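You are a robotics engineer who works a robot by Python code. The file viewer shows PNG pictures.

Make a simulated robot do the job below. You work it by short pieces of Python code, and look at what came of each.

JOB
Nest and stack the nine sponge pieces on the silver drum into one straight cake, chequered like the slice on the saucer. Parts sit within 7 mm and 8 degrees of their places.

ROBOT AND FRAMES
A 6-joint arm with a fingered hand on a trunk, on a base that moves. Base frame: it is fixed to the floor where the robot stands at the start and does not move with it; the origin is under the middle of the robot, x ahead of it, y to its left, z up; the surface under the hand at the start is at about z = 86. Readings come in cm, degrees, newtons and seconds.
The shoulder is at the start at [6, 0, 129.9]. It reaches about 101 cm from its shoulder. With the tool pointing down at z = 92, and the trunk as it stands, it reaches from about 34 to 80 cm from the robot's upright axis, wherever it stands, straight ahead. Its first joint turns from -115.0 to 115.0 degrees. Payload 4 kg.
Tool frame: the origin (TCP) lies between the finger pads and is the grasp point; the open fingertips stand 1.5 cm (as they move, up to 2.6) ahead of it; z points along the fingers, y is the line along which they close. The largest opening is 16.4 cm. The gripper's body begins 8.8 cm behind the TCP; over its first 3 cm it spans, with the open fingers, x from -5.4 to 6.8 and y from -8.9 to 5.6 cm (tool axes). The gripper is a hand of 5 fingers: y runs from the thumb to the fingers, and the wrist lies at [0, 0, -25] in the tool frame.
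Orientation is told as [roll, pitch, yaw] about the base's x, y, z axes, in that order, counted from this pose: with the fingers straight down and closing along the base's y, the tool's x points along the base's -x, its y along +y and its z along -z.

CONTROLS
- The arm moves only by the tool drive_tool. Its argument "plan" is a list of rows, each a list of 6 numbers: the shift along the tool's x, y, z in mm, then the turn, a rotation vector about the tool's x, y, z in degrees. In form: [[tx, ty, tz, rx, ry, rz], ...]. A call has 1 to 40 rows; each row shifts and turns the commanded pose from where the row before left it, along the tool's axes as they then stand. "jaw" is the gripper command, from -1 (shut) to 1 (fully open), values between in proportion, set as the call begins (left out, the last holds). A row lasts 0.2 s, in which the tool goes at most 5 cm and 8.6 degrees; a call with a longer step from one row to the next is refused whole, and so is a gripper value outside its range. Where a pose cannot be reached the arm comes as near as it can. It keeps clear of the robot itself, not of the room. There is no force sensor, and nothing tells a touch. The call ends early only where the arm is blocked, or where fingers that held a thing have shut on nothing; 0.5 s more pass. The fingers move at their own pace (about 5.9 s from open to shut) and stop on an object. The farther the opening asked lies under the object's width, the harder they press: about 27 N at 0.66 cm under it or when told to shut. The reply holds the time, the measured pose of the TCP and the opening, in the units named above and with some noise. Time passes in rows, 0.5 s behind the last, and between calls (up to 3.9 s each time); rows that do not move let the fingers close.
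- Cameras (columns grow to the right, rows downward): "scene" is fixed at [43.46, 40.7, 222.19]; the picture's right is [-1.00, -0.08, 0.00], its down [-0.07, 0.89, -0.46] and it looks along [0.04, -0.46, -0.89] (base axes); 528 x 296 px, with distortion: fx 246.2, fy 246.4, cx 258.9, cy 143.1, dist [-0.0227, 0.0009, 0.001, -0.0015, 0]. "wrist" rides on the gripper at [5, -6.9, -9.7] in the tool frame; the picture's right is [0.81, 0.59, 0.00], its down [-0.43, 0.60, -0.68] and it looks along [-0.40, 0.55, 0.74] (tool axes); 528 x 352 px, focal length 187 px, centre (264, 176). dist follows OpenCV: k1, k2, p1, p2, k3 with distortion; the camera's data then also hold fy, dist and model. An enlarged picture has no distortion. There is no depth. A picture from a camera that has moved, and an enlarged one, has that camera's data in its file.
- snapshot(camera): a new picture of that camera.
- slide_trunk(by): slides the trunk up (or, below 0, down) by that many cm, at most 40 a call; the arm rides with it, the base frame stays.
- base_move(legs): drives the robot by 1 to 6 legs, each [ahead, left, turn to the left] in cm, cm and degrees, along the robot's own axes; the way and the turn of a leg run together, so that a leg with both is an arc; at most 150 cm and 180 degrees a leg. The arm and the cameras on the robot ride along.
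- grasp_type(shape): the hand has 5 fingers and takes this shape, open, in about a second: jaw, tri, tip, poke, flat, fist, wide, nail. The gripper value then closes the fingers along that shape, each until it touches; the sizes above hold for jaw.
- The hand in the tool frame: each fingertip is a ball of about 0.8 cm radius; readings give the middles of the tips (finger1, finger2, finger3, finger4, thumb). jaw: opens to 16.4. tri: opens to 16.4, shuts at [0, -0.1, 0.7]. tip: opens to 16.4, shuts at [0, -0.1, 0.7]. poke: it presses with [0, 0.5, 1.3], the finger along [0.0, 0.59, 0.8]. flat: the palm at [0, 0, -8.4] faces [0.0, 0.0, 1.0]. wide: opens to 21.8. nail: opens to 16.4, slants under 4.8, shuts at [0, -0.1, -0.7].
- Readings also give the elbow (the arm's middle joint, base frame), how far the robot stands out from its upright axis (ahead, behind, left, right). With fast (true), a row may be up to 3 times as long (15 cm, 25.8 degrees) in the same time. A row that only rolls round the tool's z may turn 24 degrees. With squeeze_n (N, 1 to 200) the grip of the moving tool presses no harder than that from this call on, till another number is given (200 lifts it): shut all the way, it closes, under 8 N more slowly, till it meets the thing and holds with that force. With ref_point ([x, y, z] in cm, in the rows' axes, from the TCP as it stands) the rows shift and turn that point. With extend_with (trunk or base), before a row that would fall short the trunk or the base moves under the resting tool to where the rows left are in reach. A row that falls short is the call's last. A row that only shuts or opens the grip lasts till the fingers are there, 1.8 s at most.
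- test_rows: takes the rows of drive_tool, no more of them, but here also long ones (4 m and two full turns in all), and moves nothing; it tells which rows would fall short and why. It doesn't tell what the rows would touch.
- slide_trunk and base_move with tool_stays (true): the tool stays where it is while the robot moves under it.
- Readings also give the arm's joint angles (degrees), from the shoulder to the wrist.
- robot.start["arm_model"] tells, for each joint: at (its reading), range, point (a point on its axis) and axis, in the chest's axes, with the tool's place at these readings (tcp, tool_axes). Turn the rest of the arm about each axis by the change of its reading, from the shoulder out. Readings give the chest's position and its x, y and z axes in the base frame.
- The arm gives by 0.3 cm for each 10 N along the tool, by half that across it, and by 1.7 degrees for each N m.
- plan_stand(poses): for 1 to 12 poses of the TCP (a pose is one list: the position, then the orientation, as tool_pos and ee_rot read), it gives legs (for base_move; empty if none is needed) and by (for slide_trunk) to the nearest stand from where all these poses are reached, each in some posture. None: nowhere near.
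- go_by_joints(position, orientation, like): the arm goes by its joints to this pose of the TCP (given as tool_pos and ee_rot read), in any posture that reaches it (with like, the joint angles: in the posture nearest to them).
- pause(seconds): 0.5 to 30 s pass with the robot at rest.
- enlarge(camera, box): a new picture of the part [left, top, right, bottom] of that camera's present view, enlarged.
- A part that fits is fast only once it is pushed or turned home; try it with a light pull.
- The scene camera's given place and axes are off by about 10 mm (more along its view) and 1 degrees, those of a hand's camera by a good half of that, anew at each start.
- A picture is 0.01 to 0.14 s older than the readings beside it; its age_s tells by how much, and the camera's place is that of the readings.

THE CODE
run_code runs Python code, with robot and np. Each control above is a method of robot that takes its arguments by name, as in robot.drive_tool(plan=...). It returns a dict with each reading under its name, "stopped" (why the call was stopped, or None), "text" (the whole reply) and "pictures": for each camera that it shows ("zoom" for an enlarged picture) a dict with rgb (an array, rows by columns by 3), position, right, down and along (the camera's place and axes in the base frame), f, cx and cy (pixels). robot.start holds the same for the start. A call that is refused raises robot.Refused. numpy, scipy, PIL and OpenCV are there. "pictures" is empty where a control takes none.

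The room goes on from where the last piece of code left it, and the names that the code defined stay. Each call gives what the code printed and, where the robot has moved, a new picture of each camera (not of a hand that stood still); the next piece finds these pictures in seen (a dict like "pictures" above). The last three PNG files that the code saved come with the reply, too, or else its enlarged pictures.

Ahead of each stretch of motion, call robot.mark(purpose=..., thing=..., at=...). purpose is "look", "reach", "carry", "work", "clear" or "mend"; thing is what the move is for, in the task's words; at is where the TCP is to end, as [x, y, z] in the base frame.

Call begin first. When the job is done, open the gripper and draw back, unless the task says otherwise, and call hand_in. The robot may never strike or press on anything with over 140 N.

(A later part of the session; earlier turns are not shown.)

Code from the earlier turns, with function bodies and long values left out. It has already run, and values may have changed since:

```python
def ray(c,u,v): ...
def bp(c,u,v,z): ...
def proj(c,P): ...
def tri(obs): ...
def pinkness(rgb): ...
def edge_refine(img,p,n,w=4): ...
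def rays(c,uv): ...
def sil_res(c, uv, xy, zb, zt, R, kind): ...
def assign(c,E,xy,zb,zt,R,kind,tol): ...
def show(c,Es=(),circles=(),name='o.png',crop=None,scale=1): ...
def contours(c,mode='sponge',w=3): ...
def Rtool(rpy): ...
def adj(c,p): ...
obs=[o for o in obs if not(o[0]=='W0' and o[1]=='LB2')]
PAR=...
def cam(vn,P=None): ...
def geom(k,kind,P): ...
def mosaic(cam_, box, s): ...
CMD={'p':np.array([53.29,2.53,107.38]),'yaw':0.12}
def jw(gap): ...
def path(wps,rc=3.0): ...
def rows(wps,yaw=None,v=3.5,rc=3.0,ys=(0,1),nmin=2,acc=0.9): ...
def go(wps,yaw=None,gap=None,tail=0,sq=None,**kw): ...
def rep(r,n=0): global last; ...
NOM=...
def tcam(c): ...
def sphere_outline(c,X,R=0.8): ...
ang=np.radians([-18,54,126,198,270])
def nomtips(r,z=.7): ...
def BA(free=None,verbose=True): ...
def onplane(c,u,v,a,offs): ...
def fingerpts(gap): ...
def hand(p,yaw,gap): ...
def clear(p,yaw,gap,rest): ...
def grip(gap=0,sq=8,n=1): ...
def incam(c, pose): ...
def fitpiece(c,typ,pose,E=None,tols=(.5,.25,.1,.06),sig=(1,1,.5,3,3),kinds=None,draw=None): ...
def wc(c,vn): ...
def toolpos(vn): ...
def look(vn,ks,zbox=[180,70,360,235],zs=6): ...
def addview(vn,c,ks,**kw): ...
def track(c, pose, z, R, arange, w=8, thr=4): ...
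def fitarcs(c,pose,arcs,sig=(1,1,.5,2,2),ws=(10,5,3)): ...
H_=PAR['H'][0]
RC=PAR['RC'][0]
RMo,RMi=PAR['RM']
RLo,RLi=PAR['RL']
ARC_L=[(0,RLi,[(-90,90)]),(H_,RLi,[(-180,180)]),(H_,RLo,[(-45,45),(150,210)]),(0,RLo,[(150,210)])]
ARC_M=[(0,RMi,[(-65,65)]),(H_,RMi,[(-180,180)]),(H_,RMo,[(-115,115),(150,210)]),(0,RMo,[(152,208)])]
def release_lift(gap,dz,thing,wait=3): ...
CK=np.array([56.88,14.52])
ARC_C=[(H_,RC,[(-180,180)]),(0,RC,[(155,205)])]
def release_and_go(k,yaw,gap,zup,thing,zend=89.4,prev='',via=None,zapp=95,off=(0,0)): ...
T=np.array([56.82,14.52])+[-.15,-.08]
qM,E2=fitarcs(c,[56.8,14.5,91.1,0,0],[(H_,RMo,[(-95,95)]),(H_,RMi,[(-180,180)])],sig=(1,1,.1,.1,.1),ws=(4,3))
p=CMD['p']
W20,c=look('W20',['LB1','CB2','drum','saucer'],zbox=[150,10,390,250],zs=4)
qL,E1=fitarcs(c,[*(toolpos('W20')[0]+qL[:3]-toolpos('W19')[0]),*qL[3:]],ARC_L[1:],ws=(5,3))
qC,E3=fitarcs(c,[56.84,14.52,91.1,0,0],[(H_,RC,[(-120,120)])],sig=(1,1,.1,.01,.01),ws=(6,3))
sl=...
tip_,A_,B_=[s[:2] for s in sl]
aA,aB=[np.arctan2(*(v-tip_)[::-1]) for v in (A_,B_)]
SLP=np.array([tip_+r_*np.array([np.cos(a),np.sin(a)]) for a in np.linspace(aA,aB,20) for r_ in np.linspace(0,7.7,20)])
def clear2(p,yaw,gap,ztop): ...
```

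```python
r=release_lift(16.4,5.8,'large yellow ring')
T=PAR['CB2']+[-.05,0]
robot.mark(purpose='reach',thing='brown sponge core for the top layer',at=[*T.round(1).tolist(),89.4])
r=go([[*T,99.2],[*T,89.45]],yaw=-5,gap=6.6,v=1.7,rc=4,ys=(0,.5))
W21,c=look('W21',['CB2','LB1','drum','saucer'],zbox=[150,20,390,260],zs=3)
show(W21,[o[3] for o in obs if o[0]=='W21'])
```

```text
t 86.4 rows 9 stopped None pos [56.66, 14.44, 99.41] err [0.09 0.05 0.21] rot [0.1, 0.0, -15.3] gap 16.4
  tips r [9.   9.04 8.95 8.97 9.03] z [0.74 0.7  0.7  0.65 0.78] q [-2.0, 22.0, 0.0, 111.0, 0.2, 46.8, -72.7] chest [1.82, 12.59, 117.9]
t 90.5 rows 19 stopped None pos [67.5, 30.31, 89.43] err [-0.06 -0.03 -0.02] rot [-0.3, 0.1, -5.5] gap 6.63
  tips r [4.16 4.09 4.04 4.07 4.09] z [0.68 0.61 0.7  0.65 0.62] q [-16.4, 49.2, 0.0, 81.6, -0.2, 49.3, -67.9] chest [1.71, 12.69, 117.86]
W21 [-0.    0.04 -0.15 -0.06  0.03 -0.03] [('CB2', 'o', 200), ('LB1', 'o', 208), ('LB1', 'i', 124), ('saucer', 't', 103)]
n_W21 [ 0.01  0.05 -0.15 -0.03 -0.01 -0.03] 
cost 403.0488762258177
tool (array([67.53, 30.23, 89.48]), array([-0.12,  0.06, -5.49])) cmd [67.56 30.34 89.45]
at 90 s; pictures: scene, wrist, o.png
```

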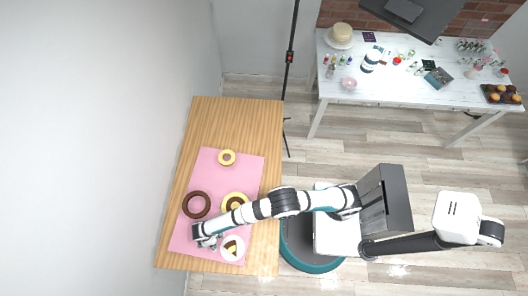

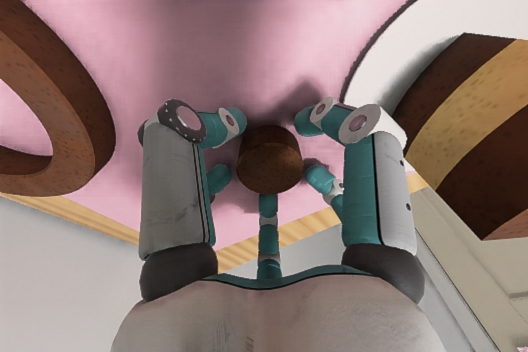

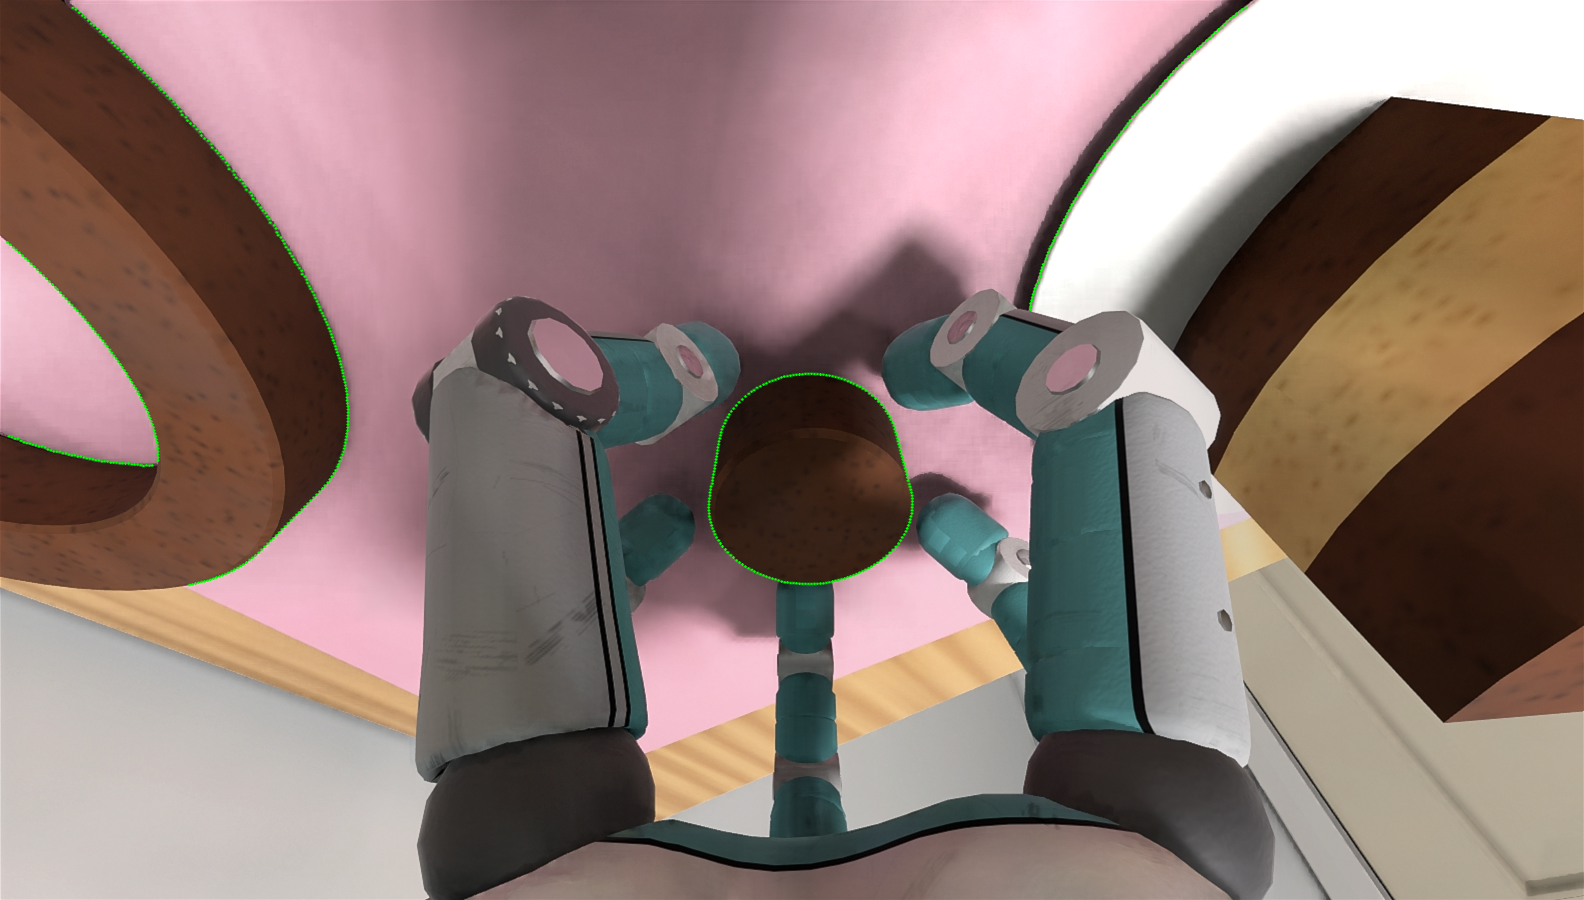

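```python
r=grip(0,8)
robot.mark(purpose='carry',thing='brown sponge core onto the middle of the cake',at=[56.9,14.5,96.3])
p=CMD['p']; T=CK+[-.3,-.12]
r=go([[p[0],p[1],98.6],[*T,98.6],[*T,96.9]],yaw=-10,v=2.6,rc=[3,1.6],ys=(.4,.9))
W22,c=look('W22',['LB1','MY2','drum','saucer'],zbox=[150,10,390,250],zs=4)
qC,E1=fitarcs(c,[*(toolpos('W22')[0]+[.15,.15,-2.35]),0,0],ARC_C,ws=(10,5,3),sig=(1,1,.3,1,1))
ARC_B=[(H_,RLo,[(120,240)]),(H_,RLi,[(125,235)]),(H_,RLo,[(-30,-8),(8,30)])]
qL,E2=fitarcs(c,[*CK,91.06,0,0],ARC_B,sig=(1,1,.05,.2,.2),ws=(5,3))
show(c,E1+E2,name='z.png')
```

```text
t 92.1 rows 1 stopped None pos [67.51, 30.29, 89.4] err [-0.05 -0.05 -0.05] rot [-0.3, 0.1, -5.5] gap 4.68
  tips r [2.98 3.   2.94 2.96 3.05] z [0.77 0.58 0.58 0.66 0.53] q [-16.4, 49.2, 0.0, 81.6, -0.2, 49.2, -67.9] chest [1.71, 12.69, 117.86]
t 95.6 rows 15 stopped None pos [56.83, 14.45, 96.95] err [0.25 0.05 0.05] rot [-0.2, 0.1, -10.4] gap 4.63
  tips r [2.94 3.   3.01 2.96 3.05] z [0.64 0.58 0.73 0.66 0.53] q [-2.2, 24.7, 0.0, 111.3, -0.3, 44.1, -77.0] chest [1.69, 12.51, 117.9]
W22 [ 0.05 -0.11  0.01 -0.16 -0.18 -0.04] [('LB1', 'o', 75), ('LB1', 'i', 16), ('drum', 't', 243), ('saucer', 't', 31)]
n_W22 [ 0.01 -0.03 -0.01 -0.02 -0.07 -0.04] 
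cost 411.5507805673943
tool (array([56.8 , 14.44, 96.9 ]), array([ -0.23,  -0.04, -10.4 ])) cmd [56.58 14.4  96.9 ]
arcs [56.97 14.55 94.59  0.29 -0.32] sd [0.03 0.03 0.03 0.32 0.33] [168, 25] med 0.44
arcs [56.82 14.53 91.05  0.04 -0.01] sd [0.01 0.01 0.02 0.16 0.15] [56, 55, 21] med 0.2
at 96 s; pictures: scene, wrist, z.png
```

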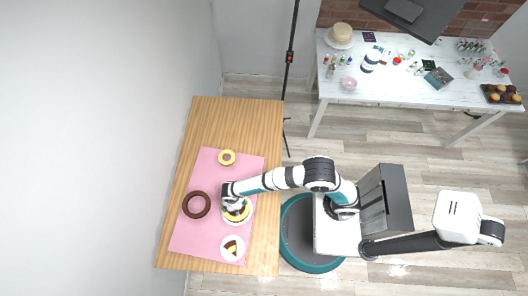

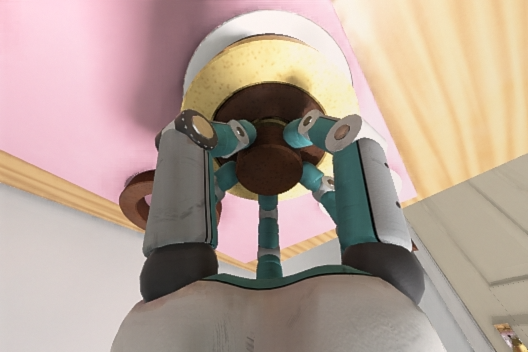

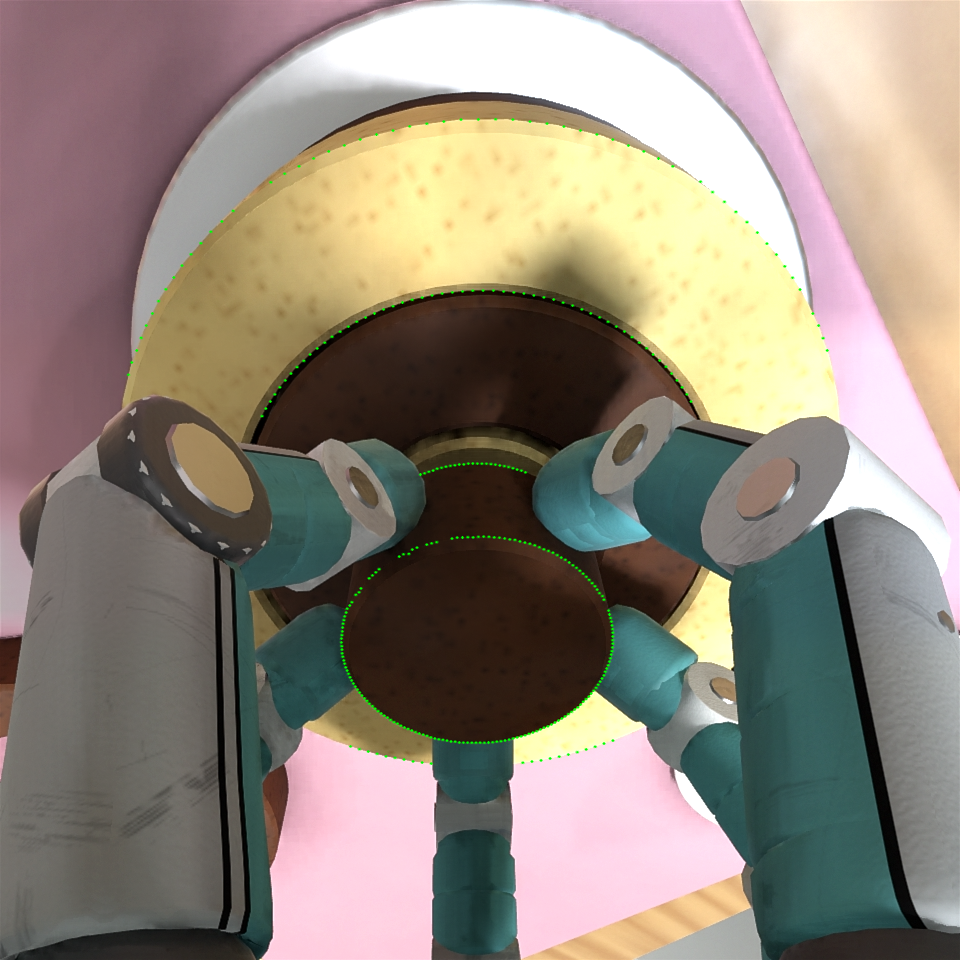

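```python
r=go([CMD['p']+[-.06,0,-.7]],v=.4,acc=.5)
W23,c=look('W23',['LB1','MY2','drum','saucer'],zbox=[150,10,390,250],zs=4)
qC,E1=fitarcs(c,[*(toolpos('W23')[0]+qC[:3]-toolpos('W22')[0]),0,0],ARC_C,ws=(6,3),sig=(1,1,.3,1,1))
qL,E2=fitarcs(c,[*CK,91.06,0,0],ARC_B,sig=(1,1,.05,.2,.2),ws=(5,3))
assert np.linalg.norm(qC[:2]-CK)<.25 and qC[2]-qL[2]<3.02
rel_gap=6.6
r=release_and_go('MY2',-10,11.5,100.6,'yellow middle ring for the top layer',prev='brown sponge core',zend=89.35,via=[[60.5,3.2,100.6]],zapp=95,off=(-.05,-.05))
W24,c=look('W24',['MY2','LB1','drum'],zs=3)
show(W24,[o[3] for o in obs if o[0]=='W24'])
```

```text
t 96.6 rows 3 stopped None pos [56.65, 14.57, 96.25] err [0.13 0.17 0.05] rot [-0.2, 0.1, -10.4] gap 4.63
  tips r [2.94 3.   3.01 3.06 3.05] z [0.64 0.58 0.73 0.58 0.53] q [-2.3, 25.2, 0.0, 111.7, -0.3, 43.1, -77.0] chest [1.69, 12.51, 117.9]
W23 [-0.02 -0.18  0.04 -0.19 -0.06  0.01] [('LB1', 'o', 77), ('LB1', 'i', 19), ('drum', 't', 248), ('saucer', 't', 51)]
n_W23 [-0.02 -0.08  0.02  0.   -0.06 -0.03] 
cost 421.10638603826743
tool (array([56.65, 14.49, 96.18]), array([ -0.18,  -0.14, -10.4 ])) cmd [56.52 14.4  96.2 ]
arcs [56.82 14.6  93.89  0.27 -0.29] sd [0.03 0.03 0.03 0.32 0.32] [163, 25] med 0.38
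arcs [56.81 14.53 91.05  0.07 -0.07] sd [0.01 0.01 0.02 0.19 0.18] [57, 54, 22] med 0.2
t 97.9 rows 1 stopped None pos [56.69, 14.55, 96.25] err [0.17 0.15 0.05] rot [-0.2, 0.1, -10.4] gap 6.55
  tips r [4.04 4.07 4.16 4.   4.12] z [0.69 0.67 0.69 0.78 0.53] q [-2.3, 25.3, 0.0, 111.6, -0.3, 43.2, -77.0] chest [1.69, 12.51, 117.9]
t 102.6 rows 18 stopped None pos [65.98, -14.19, 89.24] err [-0.05 -0.15 -0.11] rot [-0.1, 0.1, -10.4] gap 11.37
  tips r [6.56 6.56 6.58 6.56 6.5 ] z [0.59 0.69 0.67 0.65 0.64] q [24.6, 51.7, 0.0, 77.1, -0.3, 51.1, -103.9] chest [1.81, 12.42, 117.87]
W24 [-0.01  0.14 -0.03 -0.02  0.01  0.27] [('MY2', 'o', 325), ('MY2', 'i', 63), ('LB1', 'o', 47), ('drum', 't', 91)]
n_W24 [-0.02  0.14 -0.04 -0.    0.05  0.19] 
cost 431.5802896788187
tool (array([ 65.96, -14.23,  89.31]), array([ -0.04,   0.1 , -10.42])) cmd [ 66.03 -14.04  89.35]
at 103 s; pictures: scene, wrist, o.png
```

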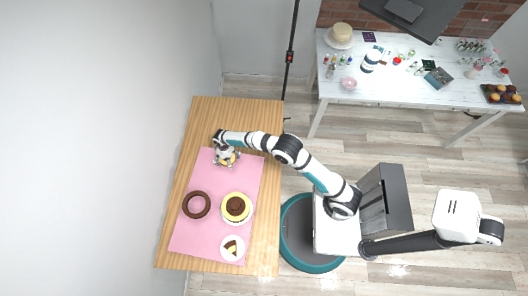

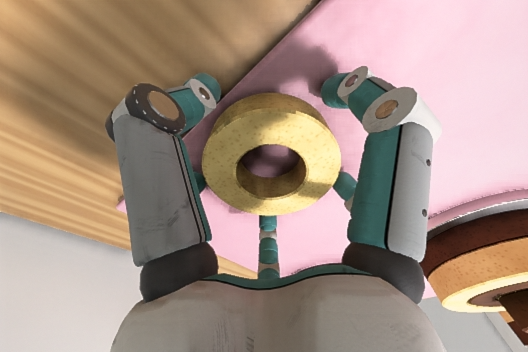

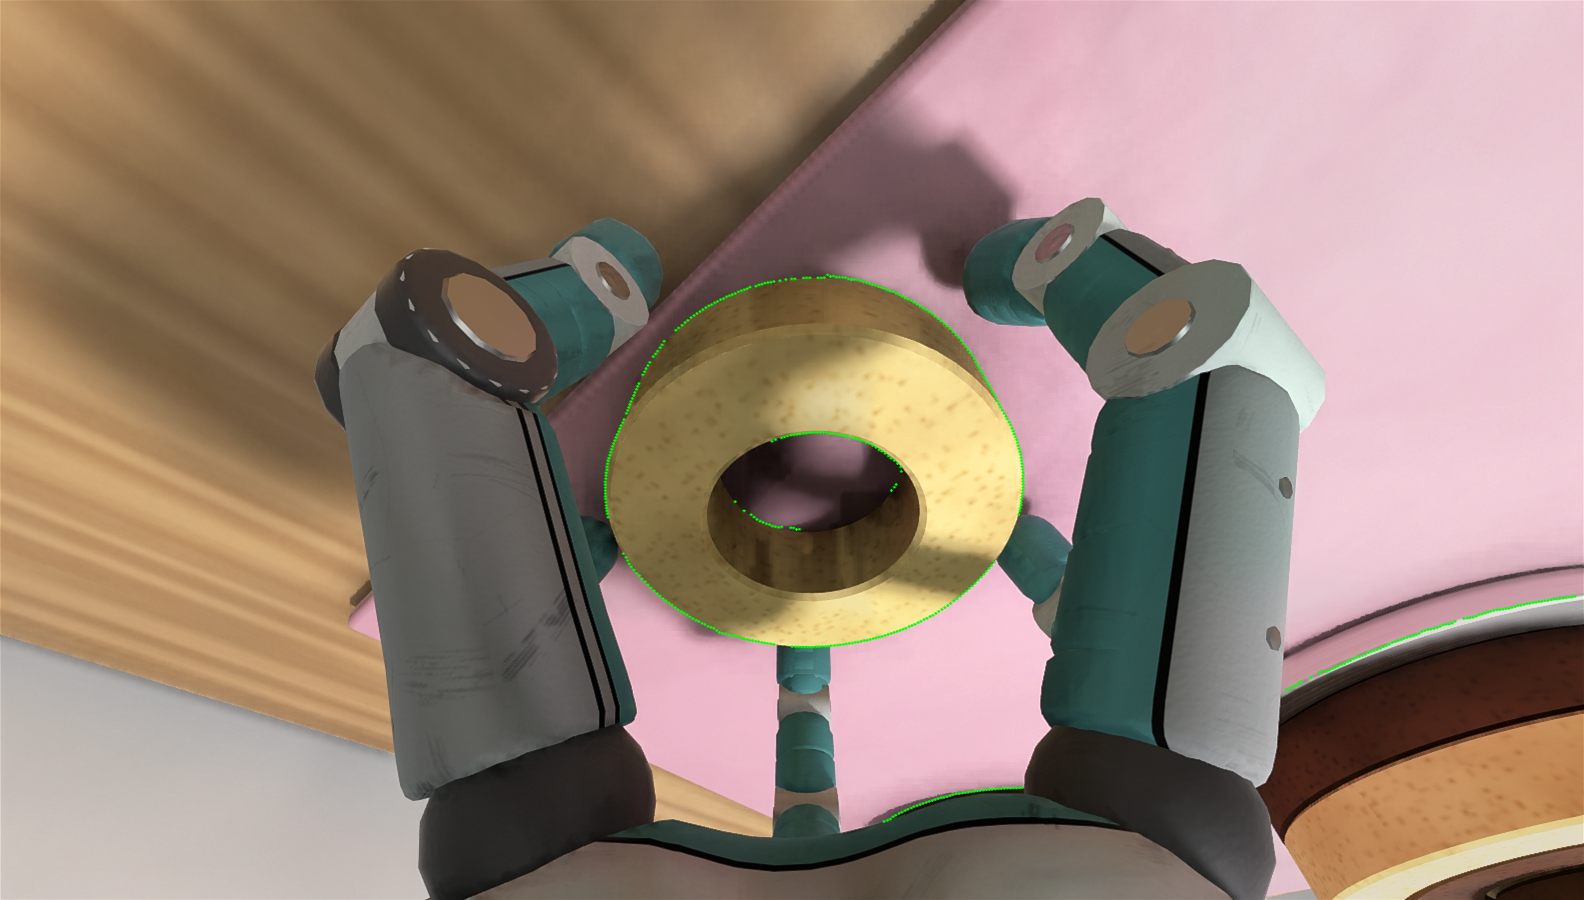

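```python
r=grip(0,8)
def inhand(arcs,zbox,zs,yaw,z0):
    Z=mosaic('wrist',zbox,zs);R=Rtool([0,0,yaw])
    c=adj({**Z,**{k:R@v for k,v in NOM.items()}},PAR['W'])
    return fitarcs(c,[.1,.1,z0,0,0],arcs,ws=(14,6,3),sig=(1,1,.3,1,1))[0]
o=inhand(ARC_M,[180,70,360,235],6,-10,-2.18)
assert np.linalg.norm(o[:2])<.5
robot.mark(purpose='carry',thing='yellow middle ring around the top brown core',at=[56.8,14.5,96.1])
p=CMD['p']; T=np.array([56.83,14.58])-o[:2]-[.15,.03]
r=go([[p[0],p[1],94],[63,-5,100.8],[*T,100.8],[*T,99.4]],v=3.0,rc=[3.2,4,1.3])
W25,c=look('W25',['LB1','drum','saucer'])
qM,E1=fitarcs(c,[*(toolpos('W25')[0]+o[:3]),0,0],ARC_M,ws=(10,6,3),sig=(1,1,.3,1,1))
qC,E2=fitarcs(c,[56.83,14.58,93.9,0,0],[(H_,RC,[(-70,70)])],sig=(1,1,.003,.01,.01),ws=(8,4))
show(c,E1+E2,name='z.png')
```

```text
t 104.4 rows 1 stopped None pos [65.96, -14.29, 89.28] err [-0.07 -0.25 -0.07] rot [-0.1, 0.1, -10.4] gap 9.31
  tips r [5.46 5.49 5.55 5.45 5.5 ] z [0.75 0.59 0.59 0.73 0.7 ] q [24.6, 51.6, 0.0, 77.2, -0.3, 51.0, -103.9] chest [1.82, 12.42, 117.87]
arcs [ 0.12  0.22 -2.19  0.48 -0.55] sd [0.01 0.01 0.01 0.12 0.11] [58, 72, 119, 25] med 0.67
t 108.9 rows 17 stopped None pos [56.74, 14.55, 99.23] err [ 0.18  0.22 -0.17] rot [0.0, 0.2, -10.4] gap 9.31
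  tips r [5.46 5.46 5.51 5.45 5.42] z [0.75 0.63 0.6  0.73 0.69] q [-2.1, 22.1, 0.0, 110.9, 0.1, 47.1, -77.4] chest [1.69, 12.43, 117.97]
W25 [ 0.05 -0.06  0.14 -0.16 -0.25 -0.04] [('LB1', 'o', 36), ('drum', 't', 215), ('saucer', 't', 39)]
n_W25 [-0.02  0.03  0.13 -0.02 -0.12  0.01] 
cost 440.02890222395723
tool (array([56.71, 14.46, 99.32]), array([  0.08,  -0.02, -10.46])) cmd [56.56 14.33 99.4 ]
arcs [56.84 14.69 97.12  0.63 -0.57] sd [0.01 0.01 0.01 0.12 0.11] [59, 61, 124, 28] med 0.59
arcs [56.79 14.49 93.9   0.   -0.  ] sd [0.01 0.01 0.   0.01 0.01] [69] med 0.41
at 109 s; pictures: scene, wrist, z.png
```

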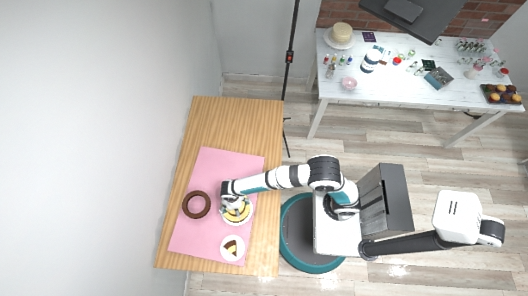

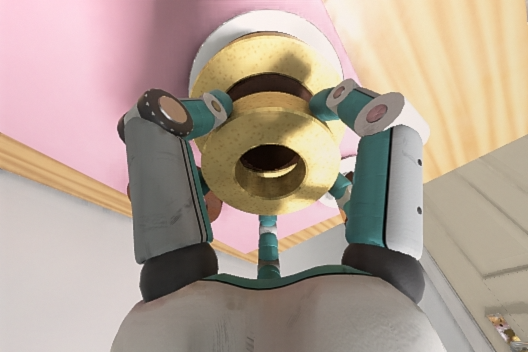

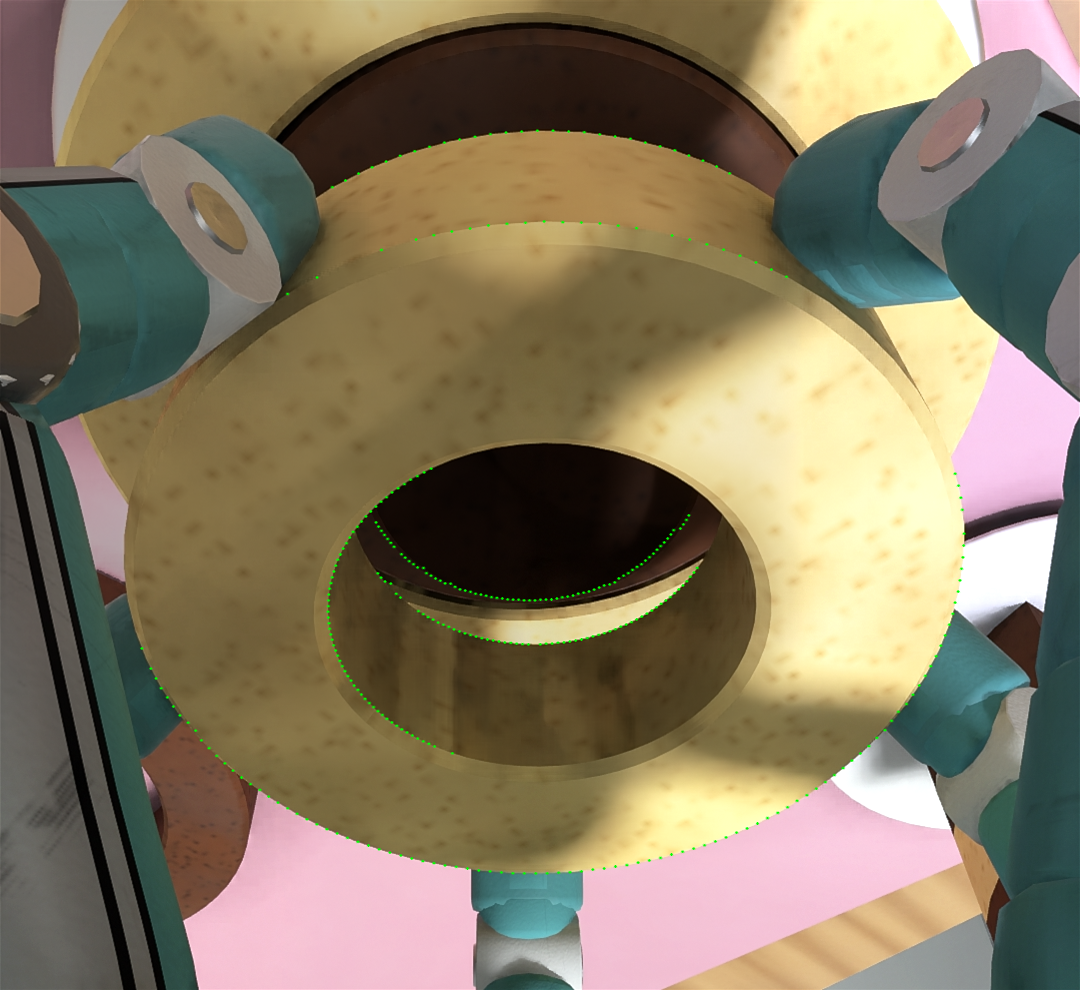

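```python
p=CMD['p']
r=go([p+[.03,-.15,-.25],p+[.04,-.13,-3.24]],v=.6,acc=.35,rc=.1)
W26,c=look('W26',['LB1','drum','saucer'])
qM,E1=fitarcs(c,[*(toolpos('W26')[0]+qM[:3]-toolpos('W25')[0]),*qM[3:]],ARC_M[1:],ws=(8,3),sig=(1,1,.3,1,1))
qC,E2=fitarcs(c,[56.8,14.52,93.92,0,0],[(H_,RC,[(-180,180)])],sig=(1,1,.1,.01,.01),ws=(8,4))
show(c,E1+E2,name='z.png')
```

```text
t 110.8 rows 8 stopped None pos [56.63, 14.1, 96.09] err [ 0.03 -0.1  -0.07] rot [0.0, 0.2, -10.4] gap 9.3
  tips r [5.46 5.46 5.53 5.45 5.42] z [0.75 0.63 0.64 0.73 0.69] q [-1.8, 25.4, 0.0, 111.5, 0.1, 43.2, -77.8] chest [1.71, 12.43, 117.97]
W26 [ 0.06 -0.04  0.11 -0.27 -0.26 -0.2 ] [('LB1', 'o', 59), ('drum', 't', 220), ('saucer', 't', 44)]
n_W26 [-0.03  0.07  0.11 -0.03 -0.07 -0.03] 
cost 449.618430389208
tool (array([56.73, 14.19, 96.09]), array([  0.04,   0.09, -10.52])) cmd [56.6  14.2  96.16]
arcs [56.85 14.39 93.94  0.24  0.11] sd [0.01 0.01 0.01 0.11 0.11] [98, 113, 28] med 0.48
arcs [56.76 14.47 93.89  0.    0.  ] sd [0.01 0.01 0.01 0.01 0.01] [165] med 0.36
at 111 s; pictures: scene, wrist, z.png
```

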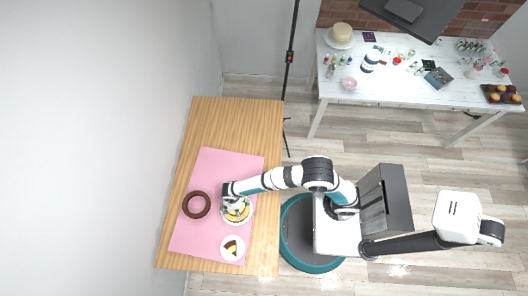

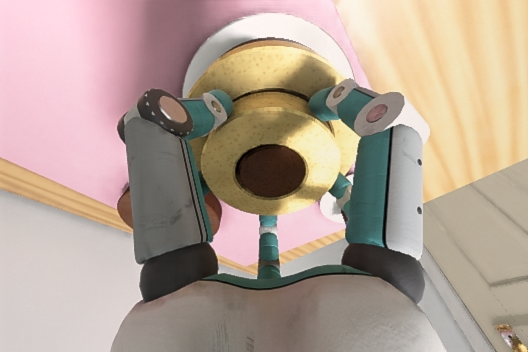

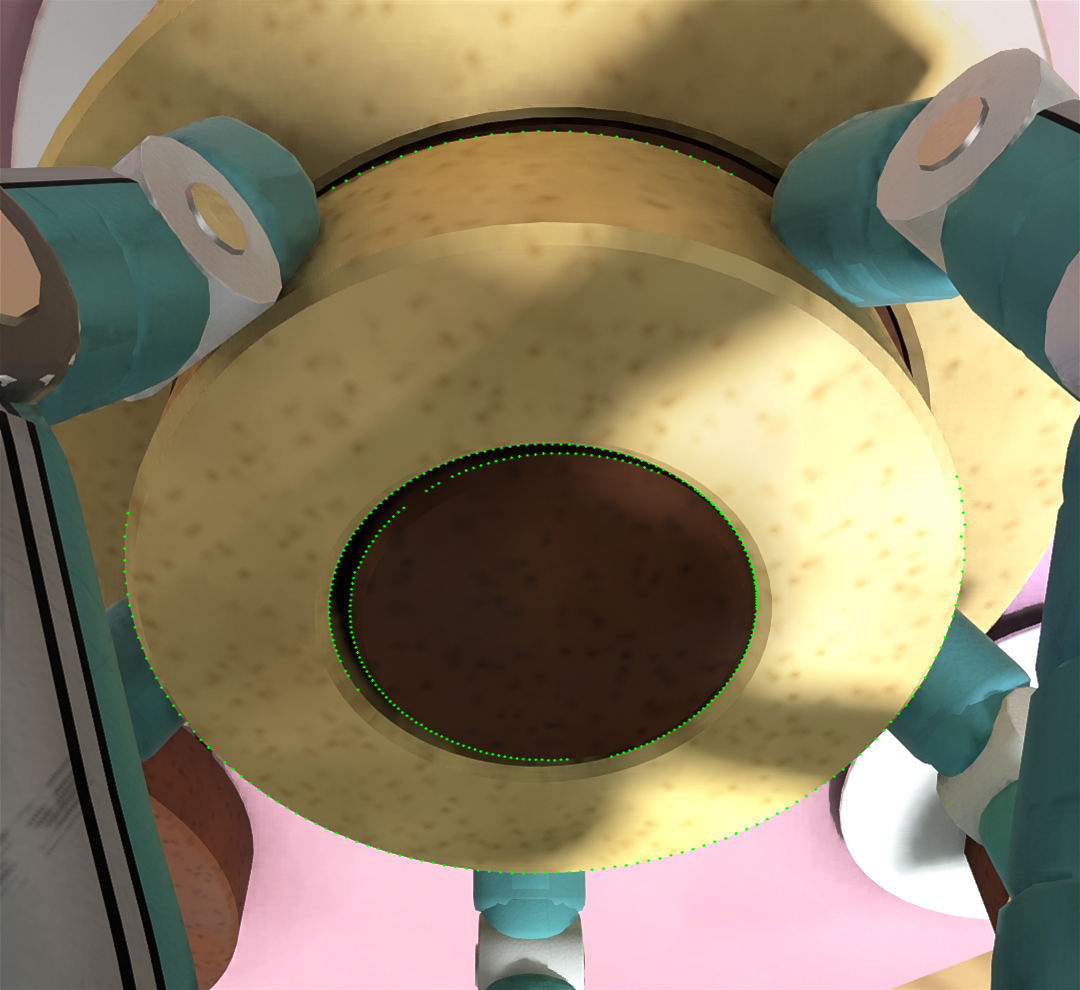

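```python
rel_gap=11.6
r=release_and_go('LB1',-10,16.4,101,'large brown ring for the top layer',prev='yellow middle ring',zend=89.4,zapp=99.3)
W27,c=look('W27',['LB1','saucer'],zbox=[150,20,390,260],zs=3)
show(W27,[o[3] for o in obs if o[0]=='W27'])
```

```text
t 112.3 rows 1 stopped None pos [56.62, 14.12, 96.14] err [ 0.02 -0.08 -0.02] rot [0.0, 0.2, -10.4] gap 11.51
  tips r [6.56 6.55 6.62 6.57 6.54] z [0.72 0.66 0.71 0.72 0.73] q [-1.8, 25.4, 0.0, 111.5, 0.1, 43.2, -77.7] chest [1.69, 12.43, 117.97]
t 115.9 rows 16 stopped None pos [78.55, 14.15, 89.41] err [ 0.02 -0.23  0.01] rot [0.0, 0.2, -10.4] gap 16.32
  tips r [8.99 9.1  8.99 9.08 8.95] z [0.67 0.69 0.63 0.63 0.57] q [-1.2, 63.6, 0.0, 54.4, 0.1, 62.1, -78.3] chest [1.88, 12.56, 117.96]
W27 [-0.05  0.09  0.03  0.32  0.11  0.11] [('LB1', 'o', 275), ('LB1', 'i', 299)]
n_W27 [-0.03  0.04  0.03  0.1   0.    0.01] 
cost 456.80811799550366
tool (array([78.62, 14.19, 89.39]), array([ -0.03,   0.23, -10.47])) cmd [78.53 14.38 89.4 ]
at 116 s; pictures: scene, wrist, o.png
```

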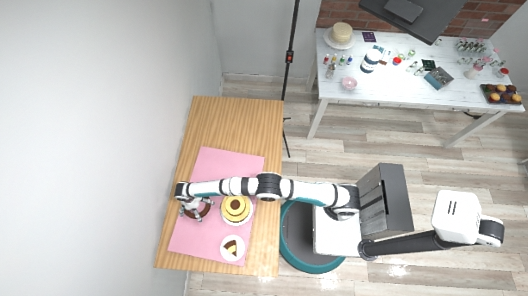

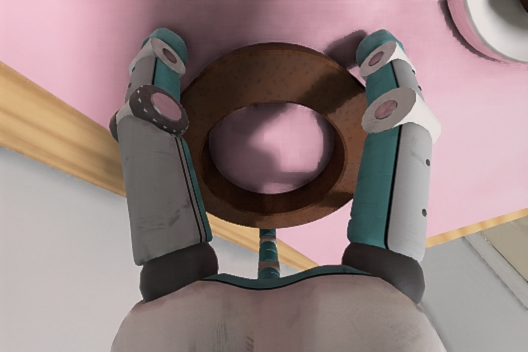

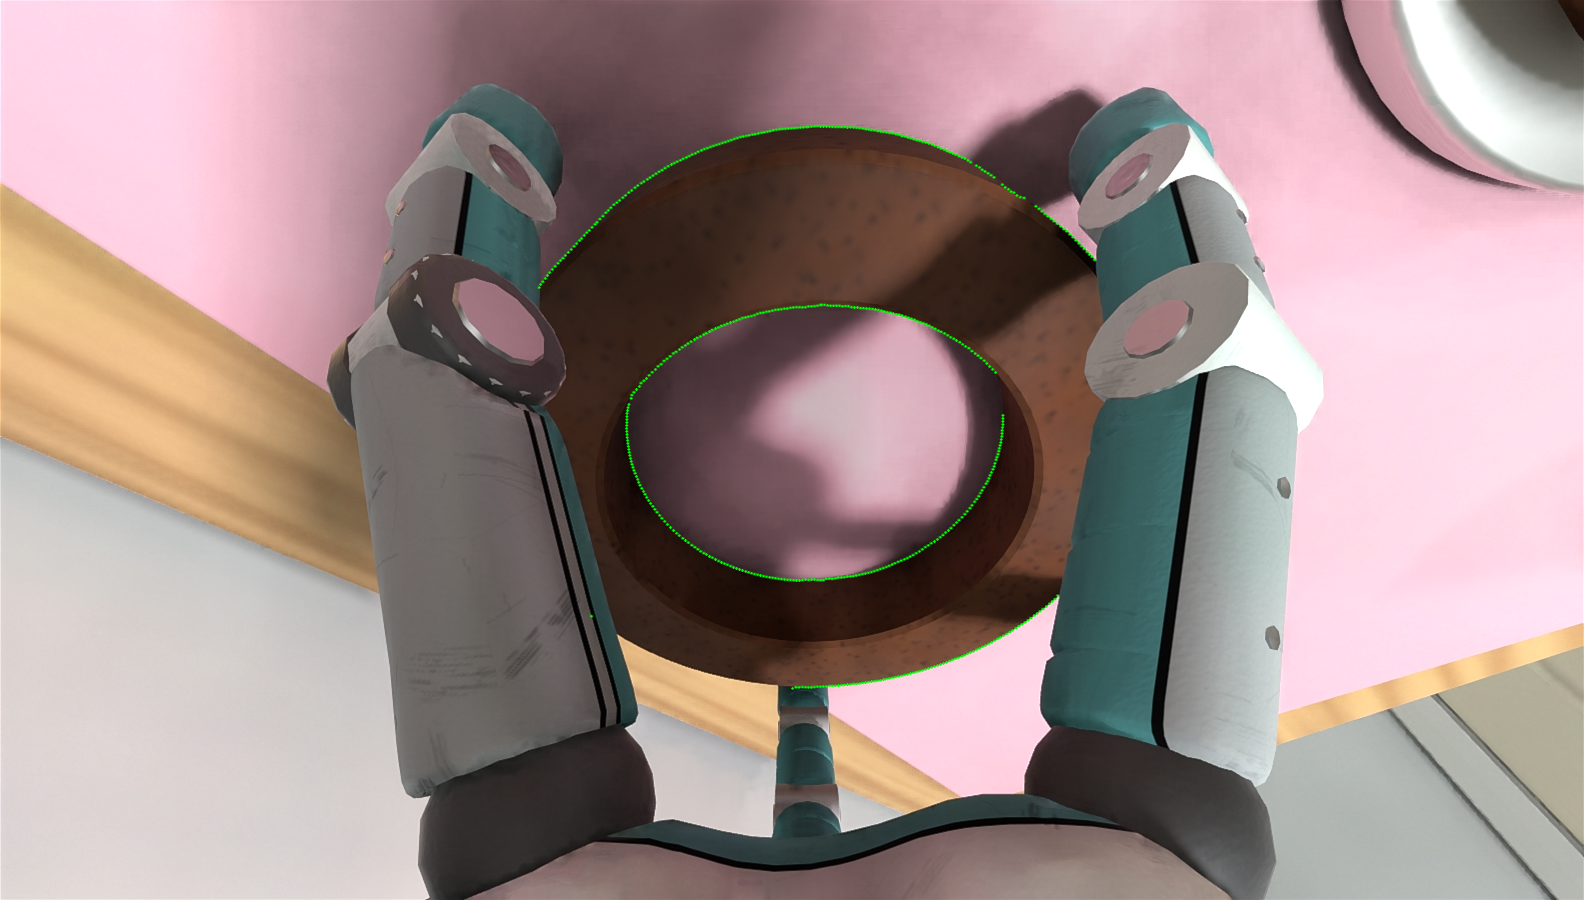

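```python
r=grip(0,8)
o=inhand(ARC_L,[150,10,390,250],4,-10,-2.27)
assert np.linalg.norm(o[:2])<.5
robot.mark(purpose='carry',thing='large brown ring around the top yellow ring',at=[56.8,14.4,96.2])
p=CMD['p']; T=np.array([56.84,14.43])-o[:2]-[.15,.0]
r=go([[p[0],p[1],101.0],[*T,101.0],[*T,99.6]],v=2.8,rc=[3.5,1.3])
W28,c=look('W28',['drum','saucer'],zbox=[150,10,390,250],zs=4)
qL,E1=fitarcs(c,[*(toolpos('W28')[0]+o[:3]),0,0],ARC_L,ws=(8,5,3),sig=(1,1,.3,1,1))
qM,E2=fitarcs(c,[56.85,14.4,93.88,0,0],[(H_,RMo,[(-95,95)]),(H_,RMi,[(-180,180)])],sig=(1,1,.01,.01,.01),ws=(5,3))
qC,E3=fitarcs(c,[56.76,14.47,93.9,0,0],[(H_,RC,[(-120,120)])],sig=(1,1,.1,.01,.01),ws=(6,3))
show(c,E1+E2,name='z.png')
```

```text
t 117.3 rows 1 stopped None pos [78.54, 14.16, 89.43] err [ 0.01 -0.22  0.03] rot [-0.1, 0.2, -10.4] gap 14.49
  tips r [7.98 7.92 7.87 7.99 8.08] z [0.73 0.78 0.66 0.69 0.69] q [-1.3, 63.6, 0.0, 54.4, 0.0, 62.0, -78.2] chest [1.87, 12.56, 117.96]
arcs [ 0.06  0.12 -2.33  0.16 -0.24] sd [0.01 0.01 0.01 0.1  0.1 ] [23, 173, 74, 29] med 0.4
t 120.9 rows 16 stopped None pos [56.62, 14.44, 99.63] err [-0.01  0.13  0.03] rot [0.0, 0.2, -10.4] gap 14.45
  tips r [7.98 7.92 7.99 7.99 8.08] z [0.73 0.78 0.61 0.69 0.69] q [-2.1, 21.7, 0.0, 110.9, 0.1, 47.5, -77.4] chest [1.68, 12.5, 117.85]
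W28 [-0.17 -0.08 -0.17 -0.48  0.4   0.41] [('drum', 't', 166)]
n_W28 [ 0.04  0.04 -0.03 -0.01  0.01  0.01] 
cost 461.1207120478304
tool (array([56.67, 14.52, 99.6 ]), array([  0.06,   0.17, -10.46])) cmd [56.63 14.31 99.6 ]
arcs [56.73 14.63 97.26  0.29 -0.11] sd [0.01 0.01 0.01 0.11 0.1 ] [2, 178, 72, 30] med 0.37
arcs [56.89 14.46 93.72  0.   -0.  ] sd [0.01 0.01 0.02 0.01 0.01] [88, 180] med 0.55
arcs [56.75 14.46 93.91  0.   -0.  ] sd [0.02 0.02 0.03 0.01 0.01] [111] med 0.29
at 121 s; pictures: scene, wrist, z.png
```

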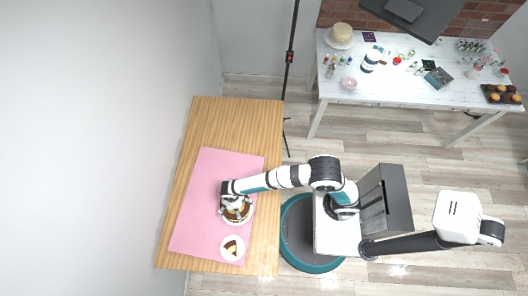

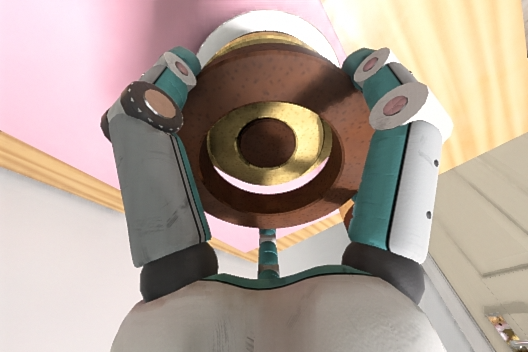

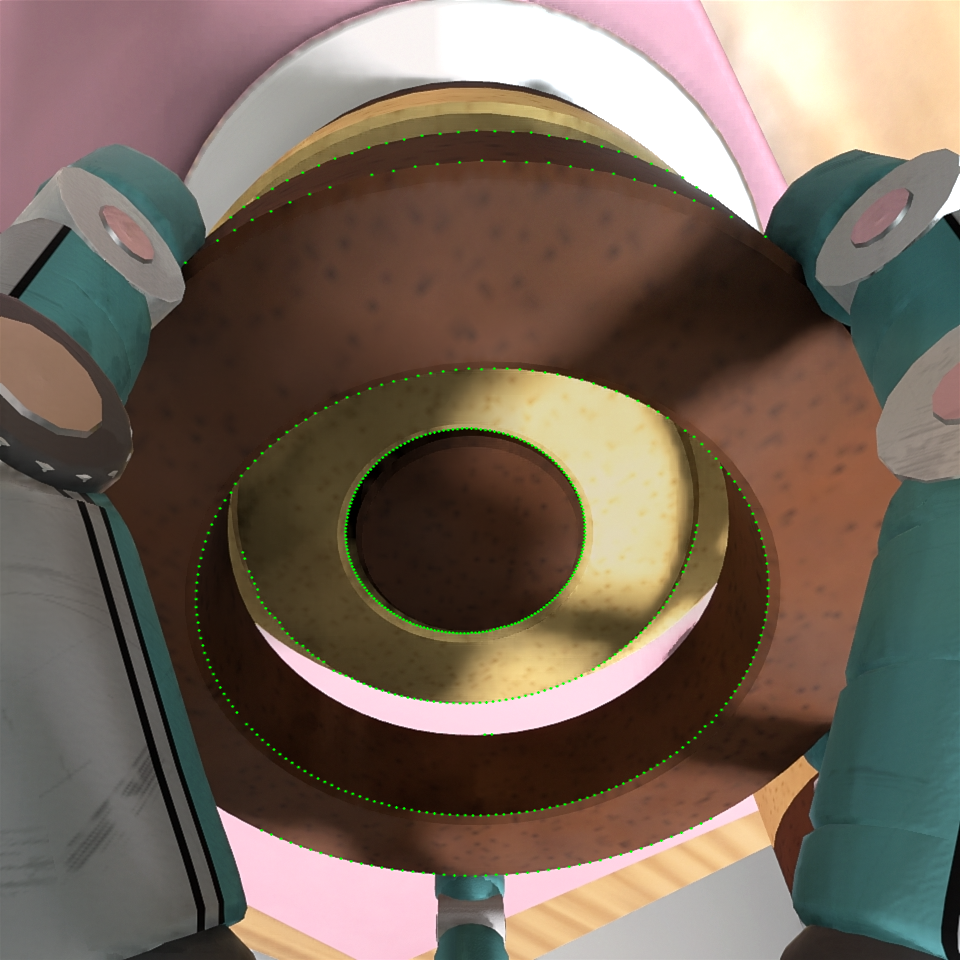

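```python
r=go([CMD['p']+[.1,-.1,-.35]],v=.4,acc=.5)
W29,c=look('W29',['drum','saucer'],zbox=[150,10,390,250],zs=4)
qL,E1=fitarcs(c,[*(toolpos('W29')[0]+o[:3]),0,0],ARC_L,ws=(8,5,3),sig=(1,1,.3,1,1))
qM,E2=fitarcs(c,[56.85,14.4,93.8,0,0],[(H_,RMo,[(-95,95)]),(H_,RMi,[(-180,180)])],sig=(1,1,.01,.01,.01),ws=(5,3))
qC,E3=fitarcs(c,[56.76,14.47,93.9,0,0],[(H_,RC,[(-120,120)])],sig=(1,1,.1,.01,.01),ws=(6,3))
show(c,E1+E2,name='z.png')
```

```text
t 121.6 rows 2 stopped None pos [56.66, 14.17, 99.13] err [-0.07 -0.04 -0.12] rot [0.0, 0.2, -10.4] gap 14.45
  tips r [7.98 7.92 7.99 7.99 8.08] z [0.73 0.78 0.61 0.69 0.69] q [-1.9, 22.2, 0.0, 110.9, 0.1, 47.0, -77.7] chest [1.69, 12.49, 117.85]
W29 [-0.03  0.12  0.12  0.41  0.09  0.09] [('drum', 't', 160)]
n_W29 [ 0.01 -0.05  0.09  0.   -0.   -0.  ] 
cost 465.6526816226807
tool (array([56.73, 14.29, 99.08]), array([ -0.02,   0.11, -10.5 ])) cmd [56.73 14.21 99.25]
arcs [56.79 14.4  96.74  0.2  -0.16] sd [0.01 0.01 0.01 0.11 0.1 ] [2, 180, 71, 29] med 0.39
arcs [56.89 14.47 93.64  0.   -0.  ] sd [0.01 0.01 0.02 0.01 0.01] [88, 180] med 0.54
arcs [56.74 14.46 93.82  0.   -0.  ] sd [0.02 0.03 0.04 0.01 0.01] [112] med 0.4
at 122 s; pictures: scene, wrist, z.png
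```

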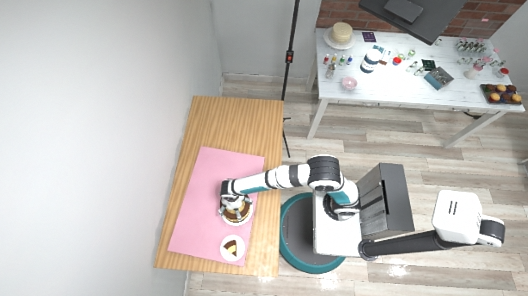

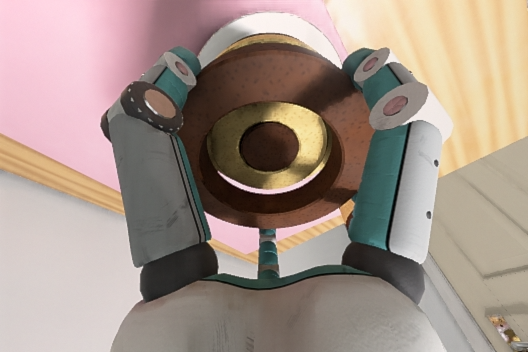

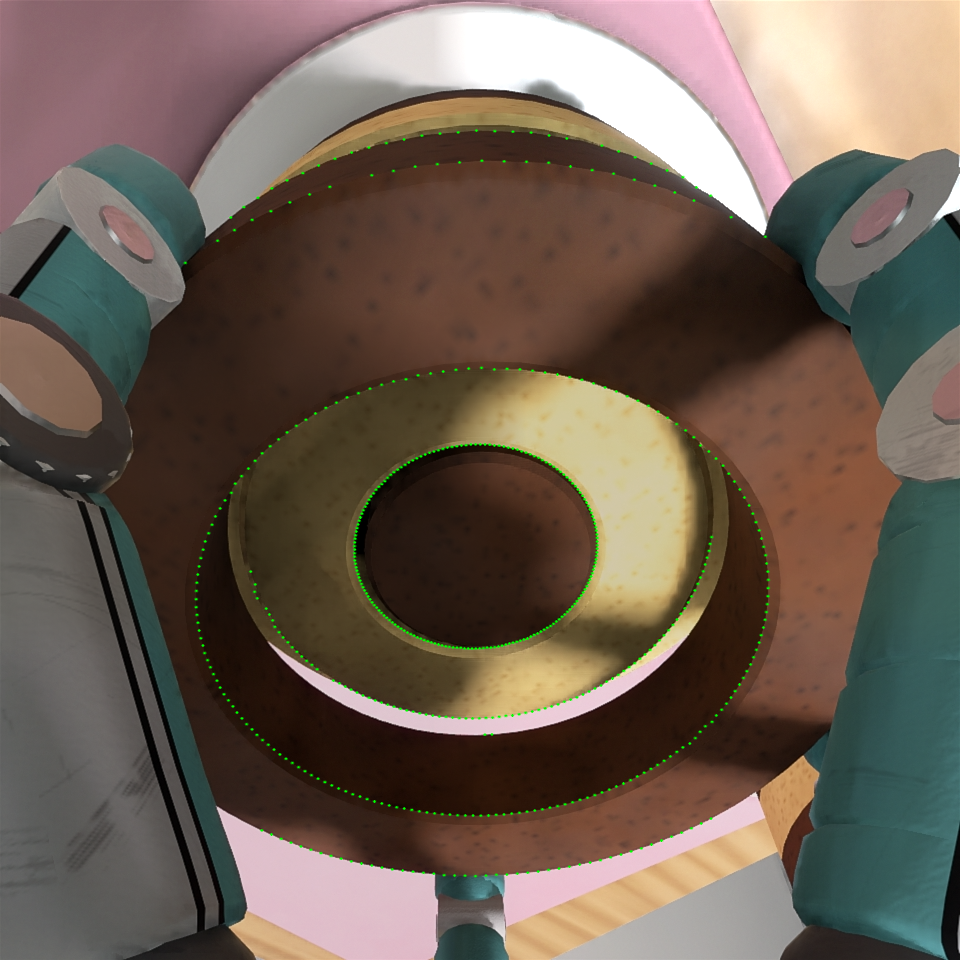

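```python
p=CMD['p']
r=go([p+[.06,0,-3.05]],v=.6,acc=.35)
W30,c=look('W30',['drum','saucer'],zbox=[150,10,390,250],zs=4)
qL,E1=fitarcs(c,[*(toolpos('W30')[0]+o[:3]),0,0],ARC_L[1:],ws=(5,3))
qC,E3=fitarcs(c,[56.76,14.47,93.9,0,0],[(H_,RC,[(-120,120)])],sig=(1,1,.1,.01,.01),ws=(6,3))
show(c,E1+E3,name='z.png')
```

```text
t 123.2 rows 7 stopped None pos [56.76, 14.19, 96.17] err [-0.03 -0.02 -0.03] rot [0.0, 0.2, -10.4] gap 14.44
  tips r [7.98 7.92 7.99 7.99 8.08] z [0.73 0.78 0.61 0.69 0.69] q [-1.7, 25.4, 0.0, 111.4, 0.1, 43.3, -77.8] chest [1.69, 12.49, 117.85]
W30 [ 0.24 -0.3   0.21 -0.48 -0.19 -0.02] [('drum', 't', 153), ('saucer', 't', 19)]
n_W30 [ 0.15 -0.03  0.14 -0.01  0.02  0.02] 
cost 471.7212153317714
tool (array([56.82, 14.12, 96.13]), array([  0.11,   0.2 , -10.42])) cmd [56.79 14.21 96.2 ]
arcs [56.88 14.24 93.8   0.41 -0.02] sd [0.01 0.01 0.01 0.09 0.1 ] [167, 71, 30] med 0.25
arcs [56.77 14.43 93.87  0.   -0.  ] sd [0.02 0.02 0.03 0.01 0.01] [101] med 0.48
at 123 s; pictures: scene, wrist, z.png
```

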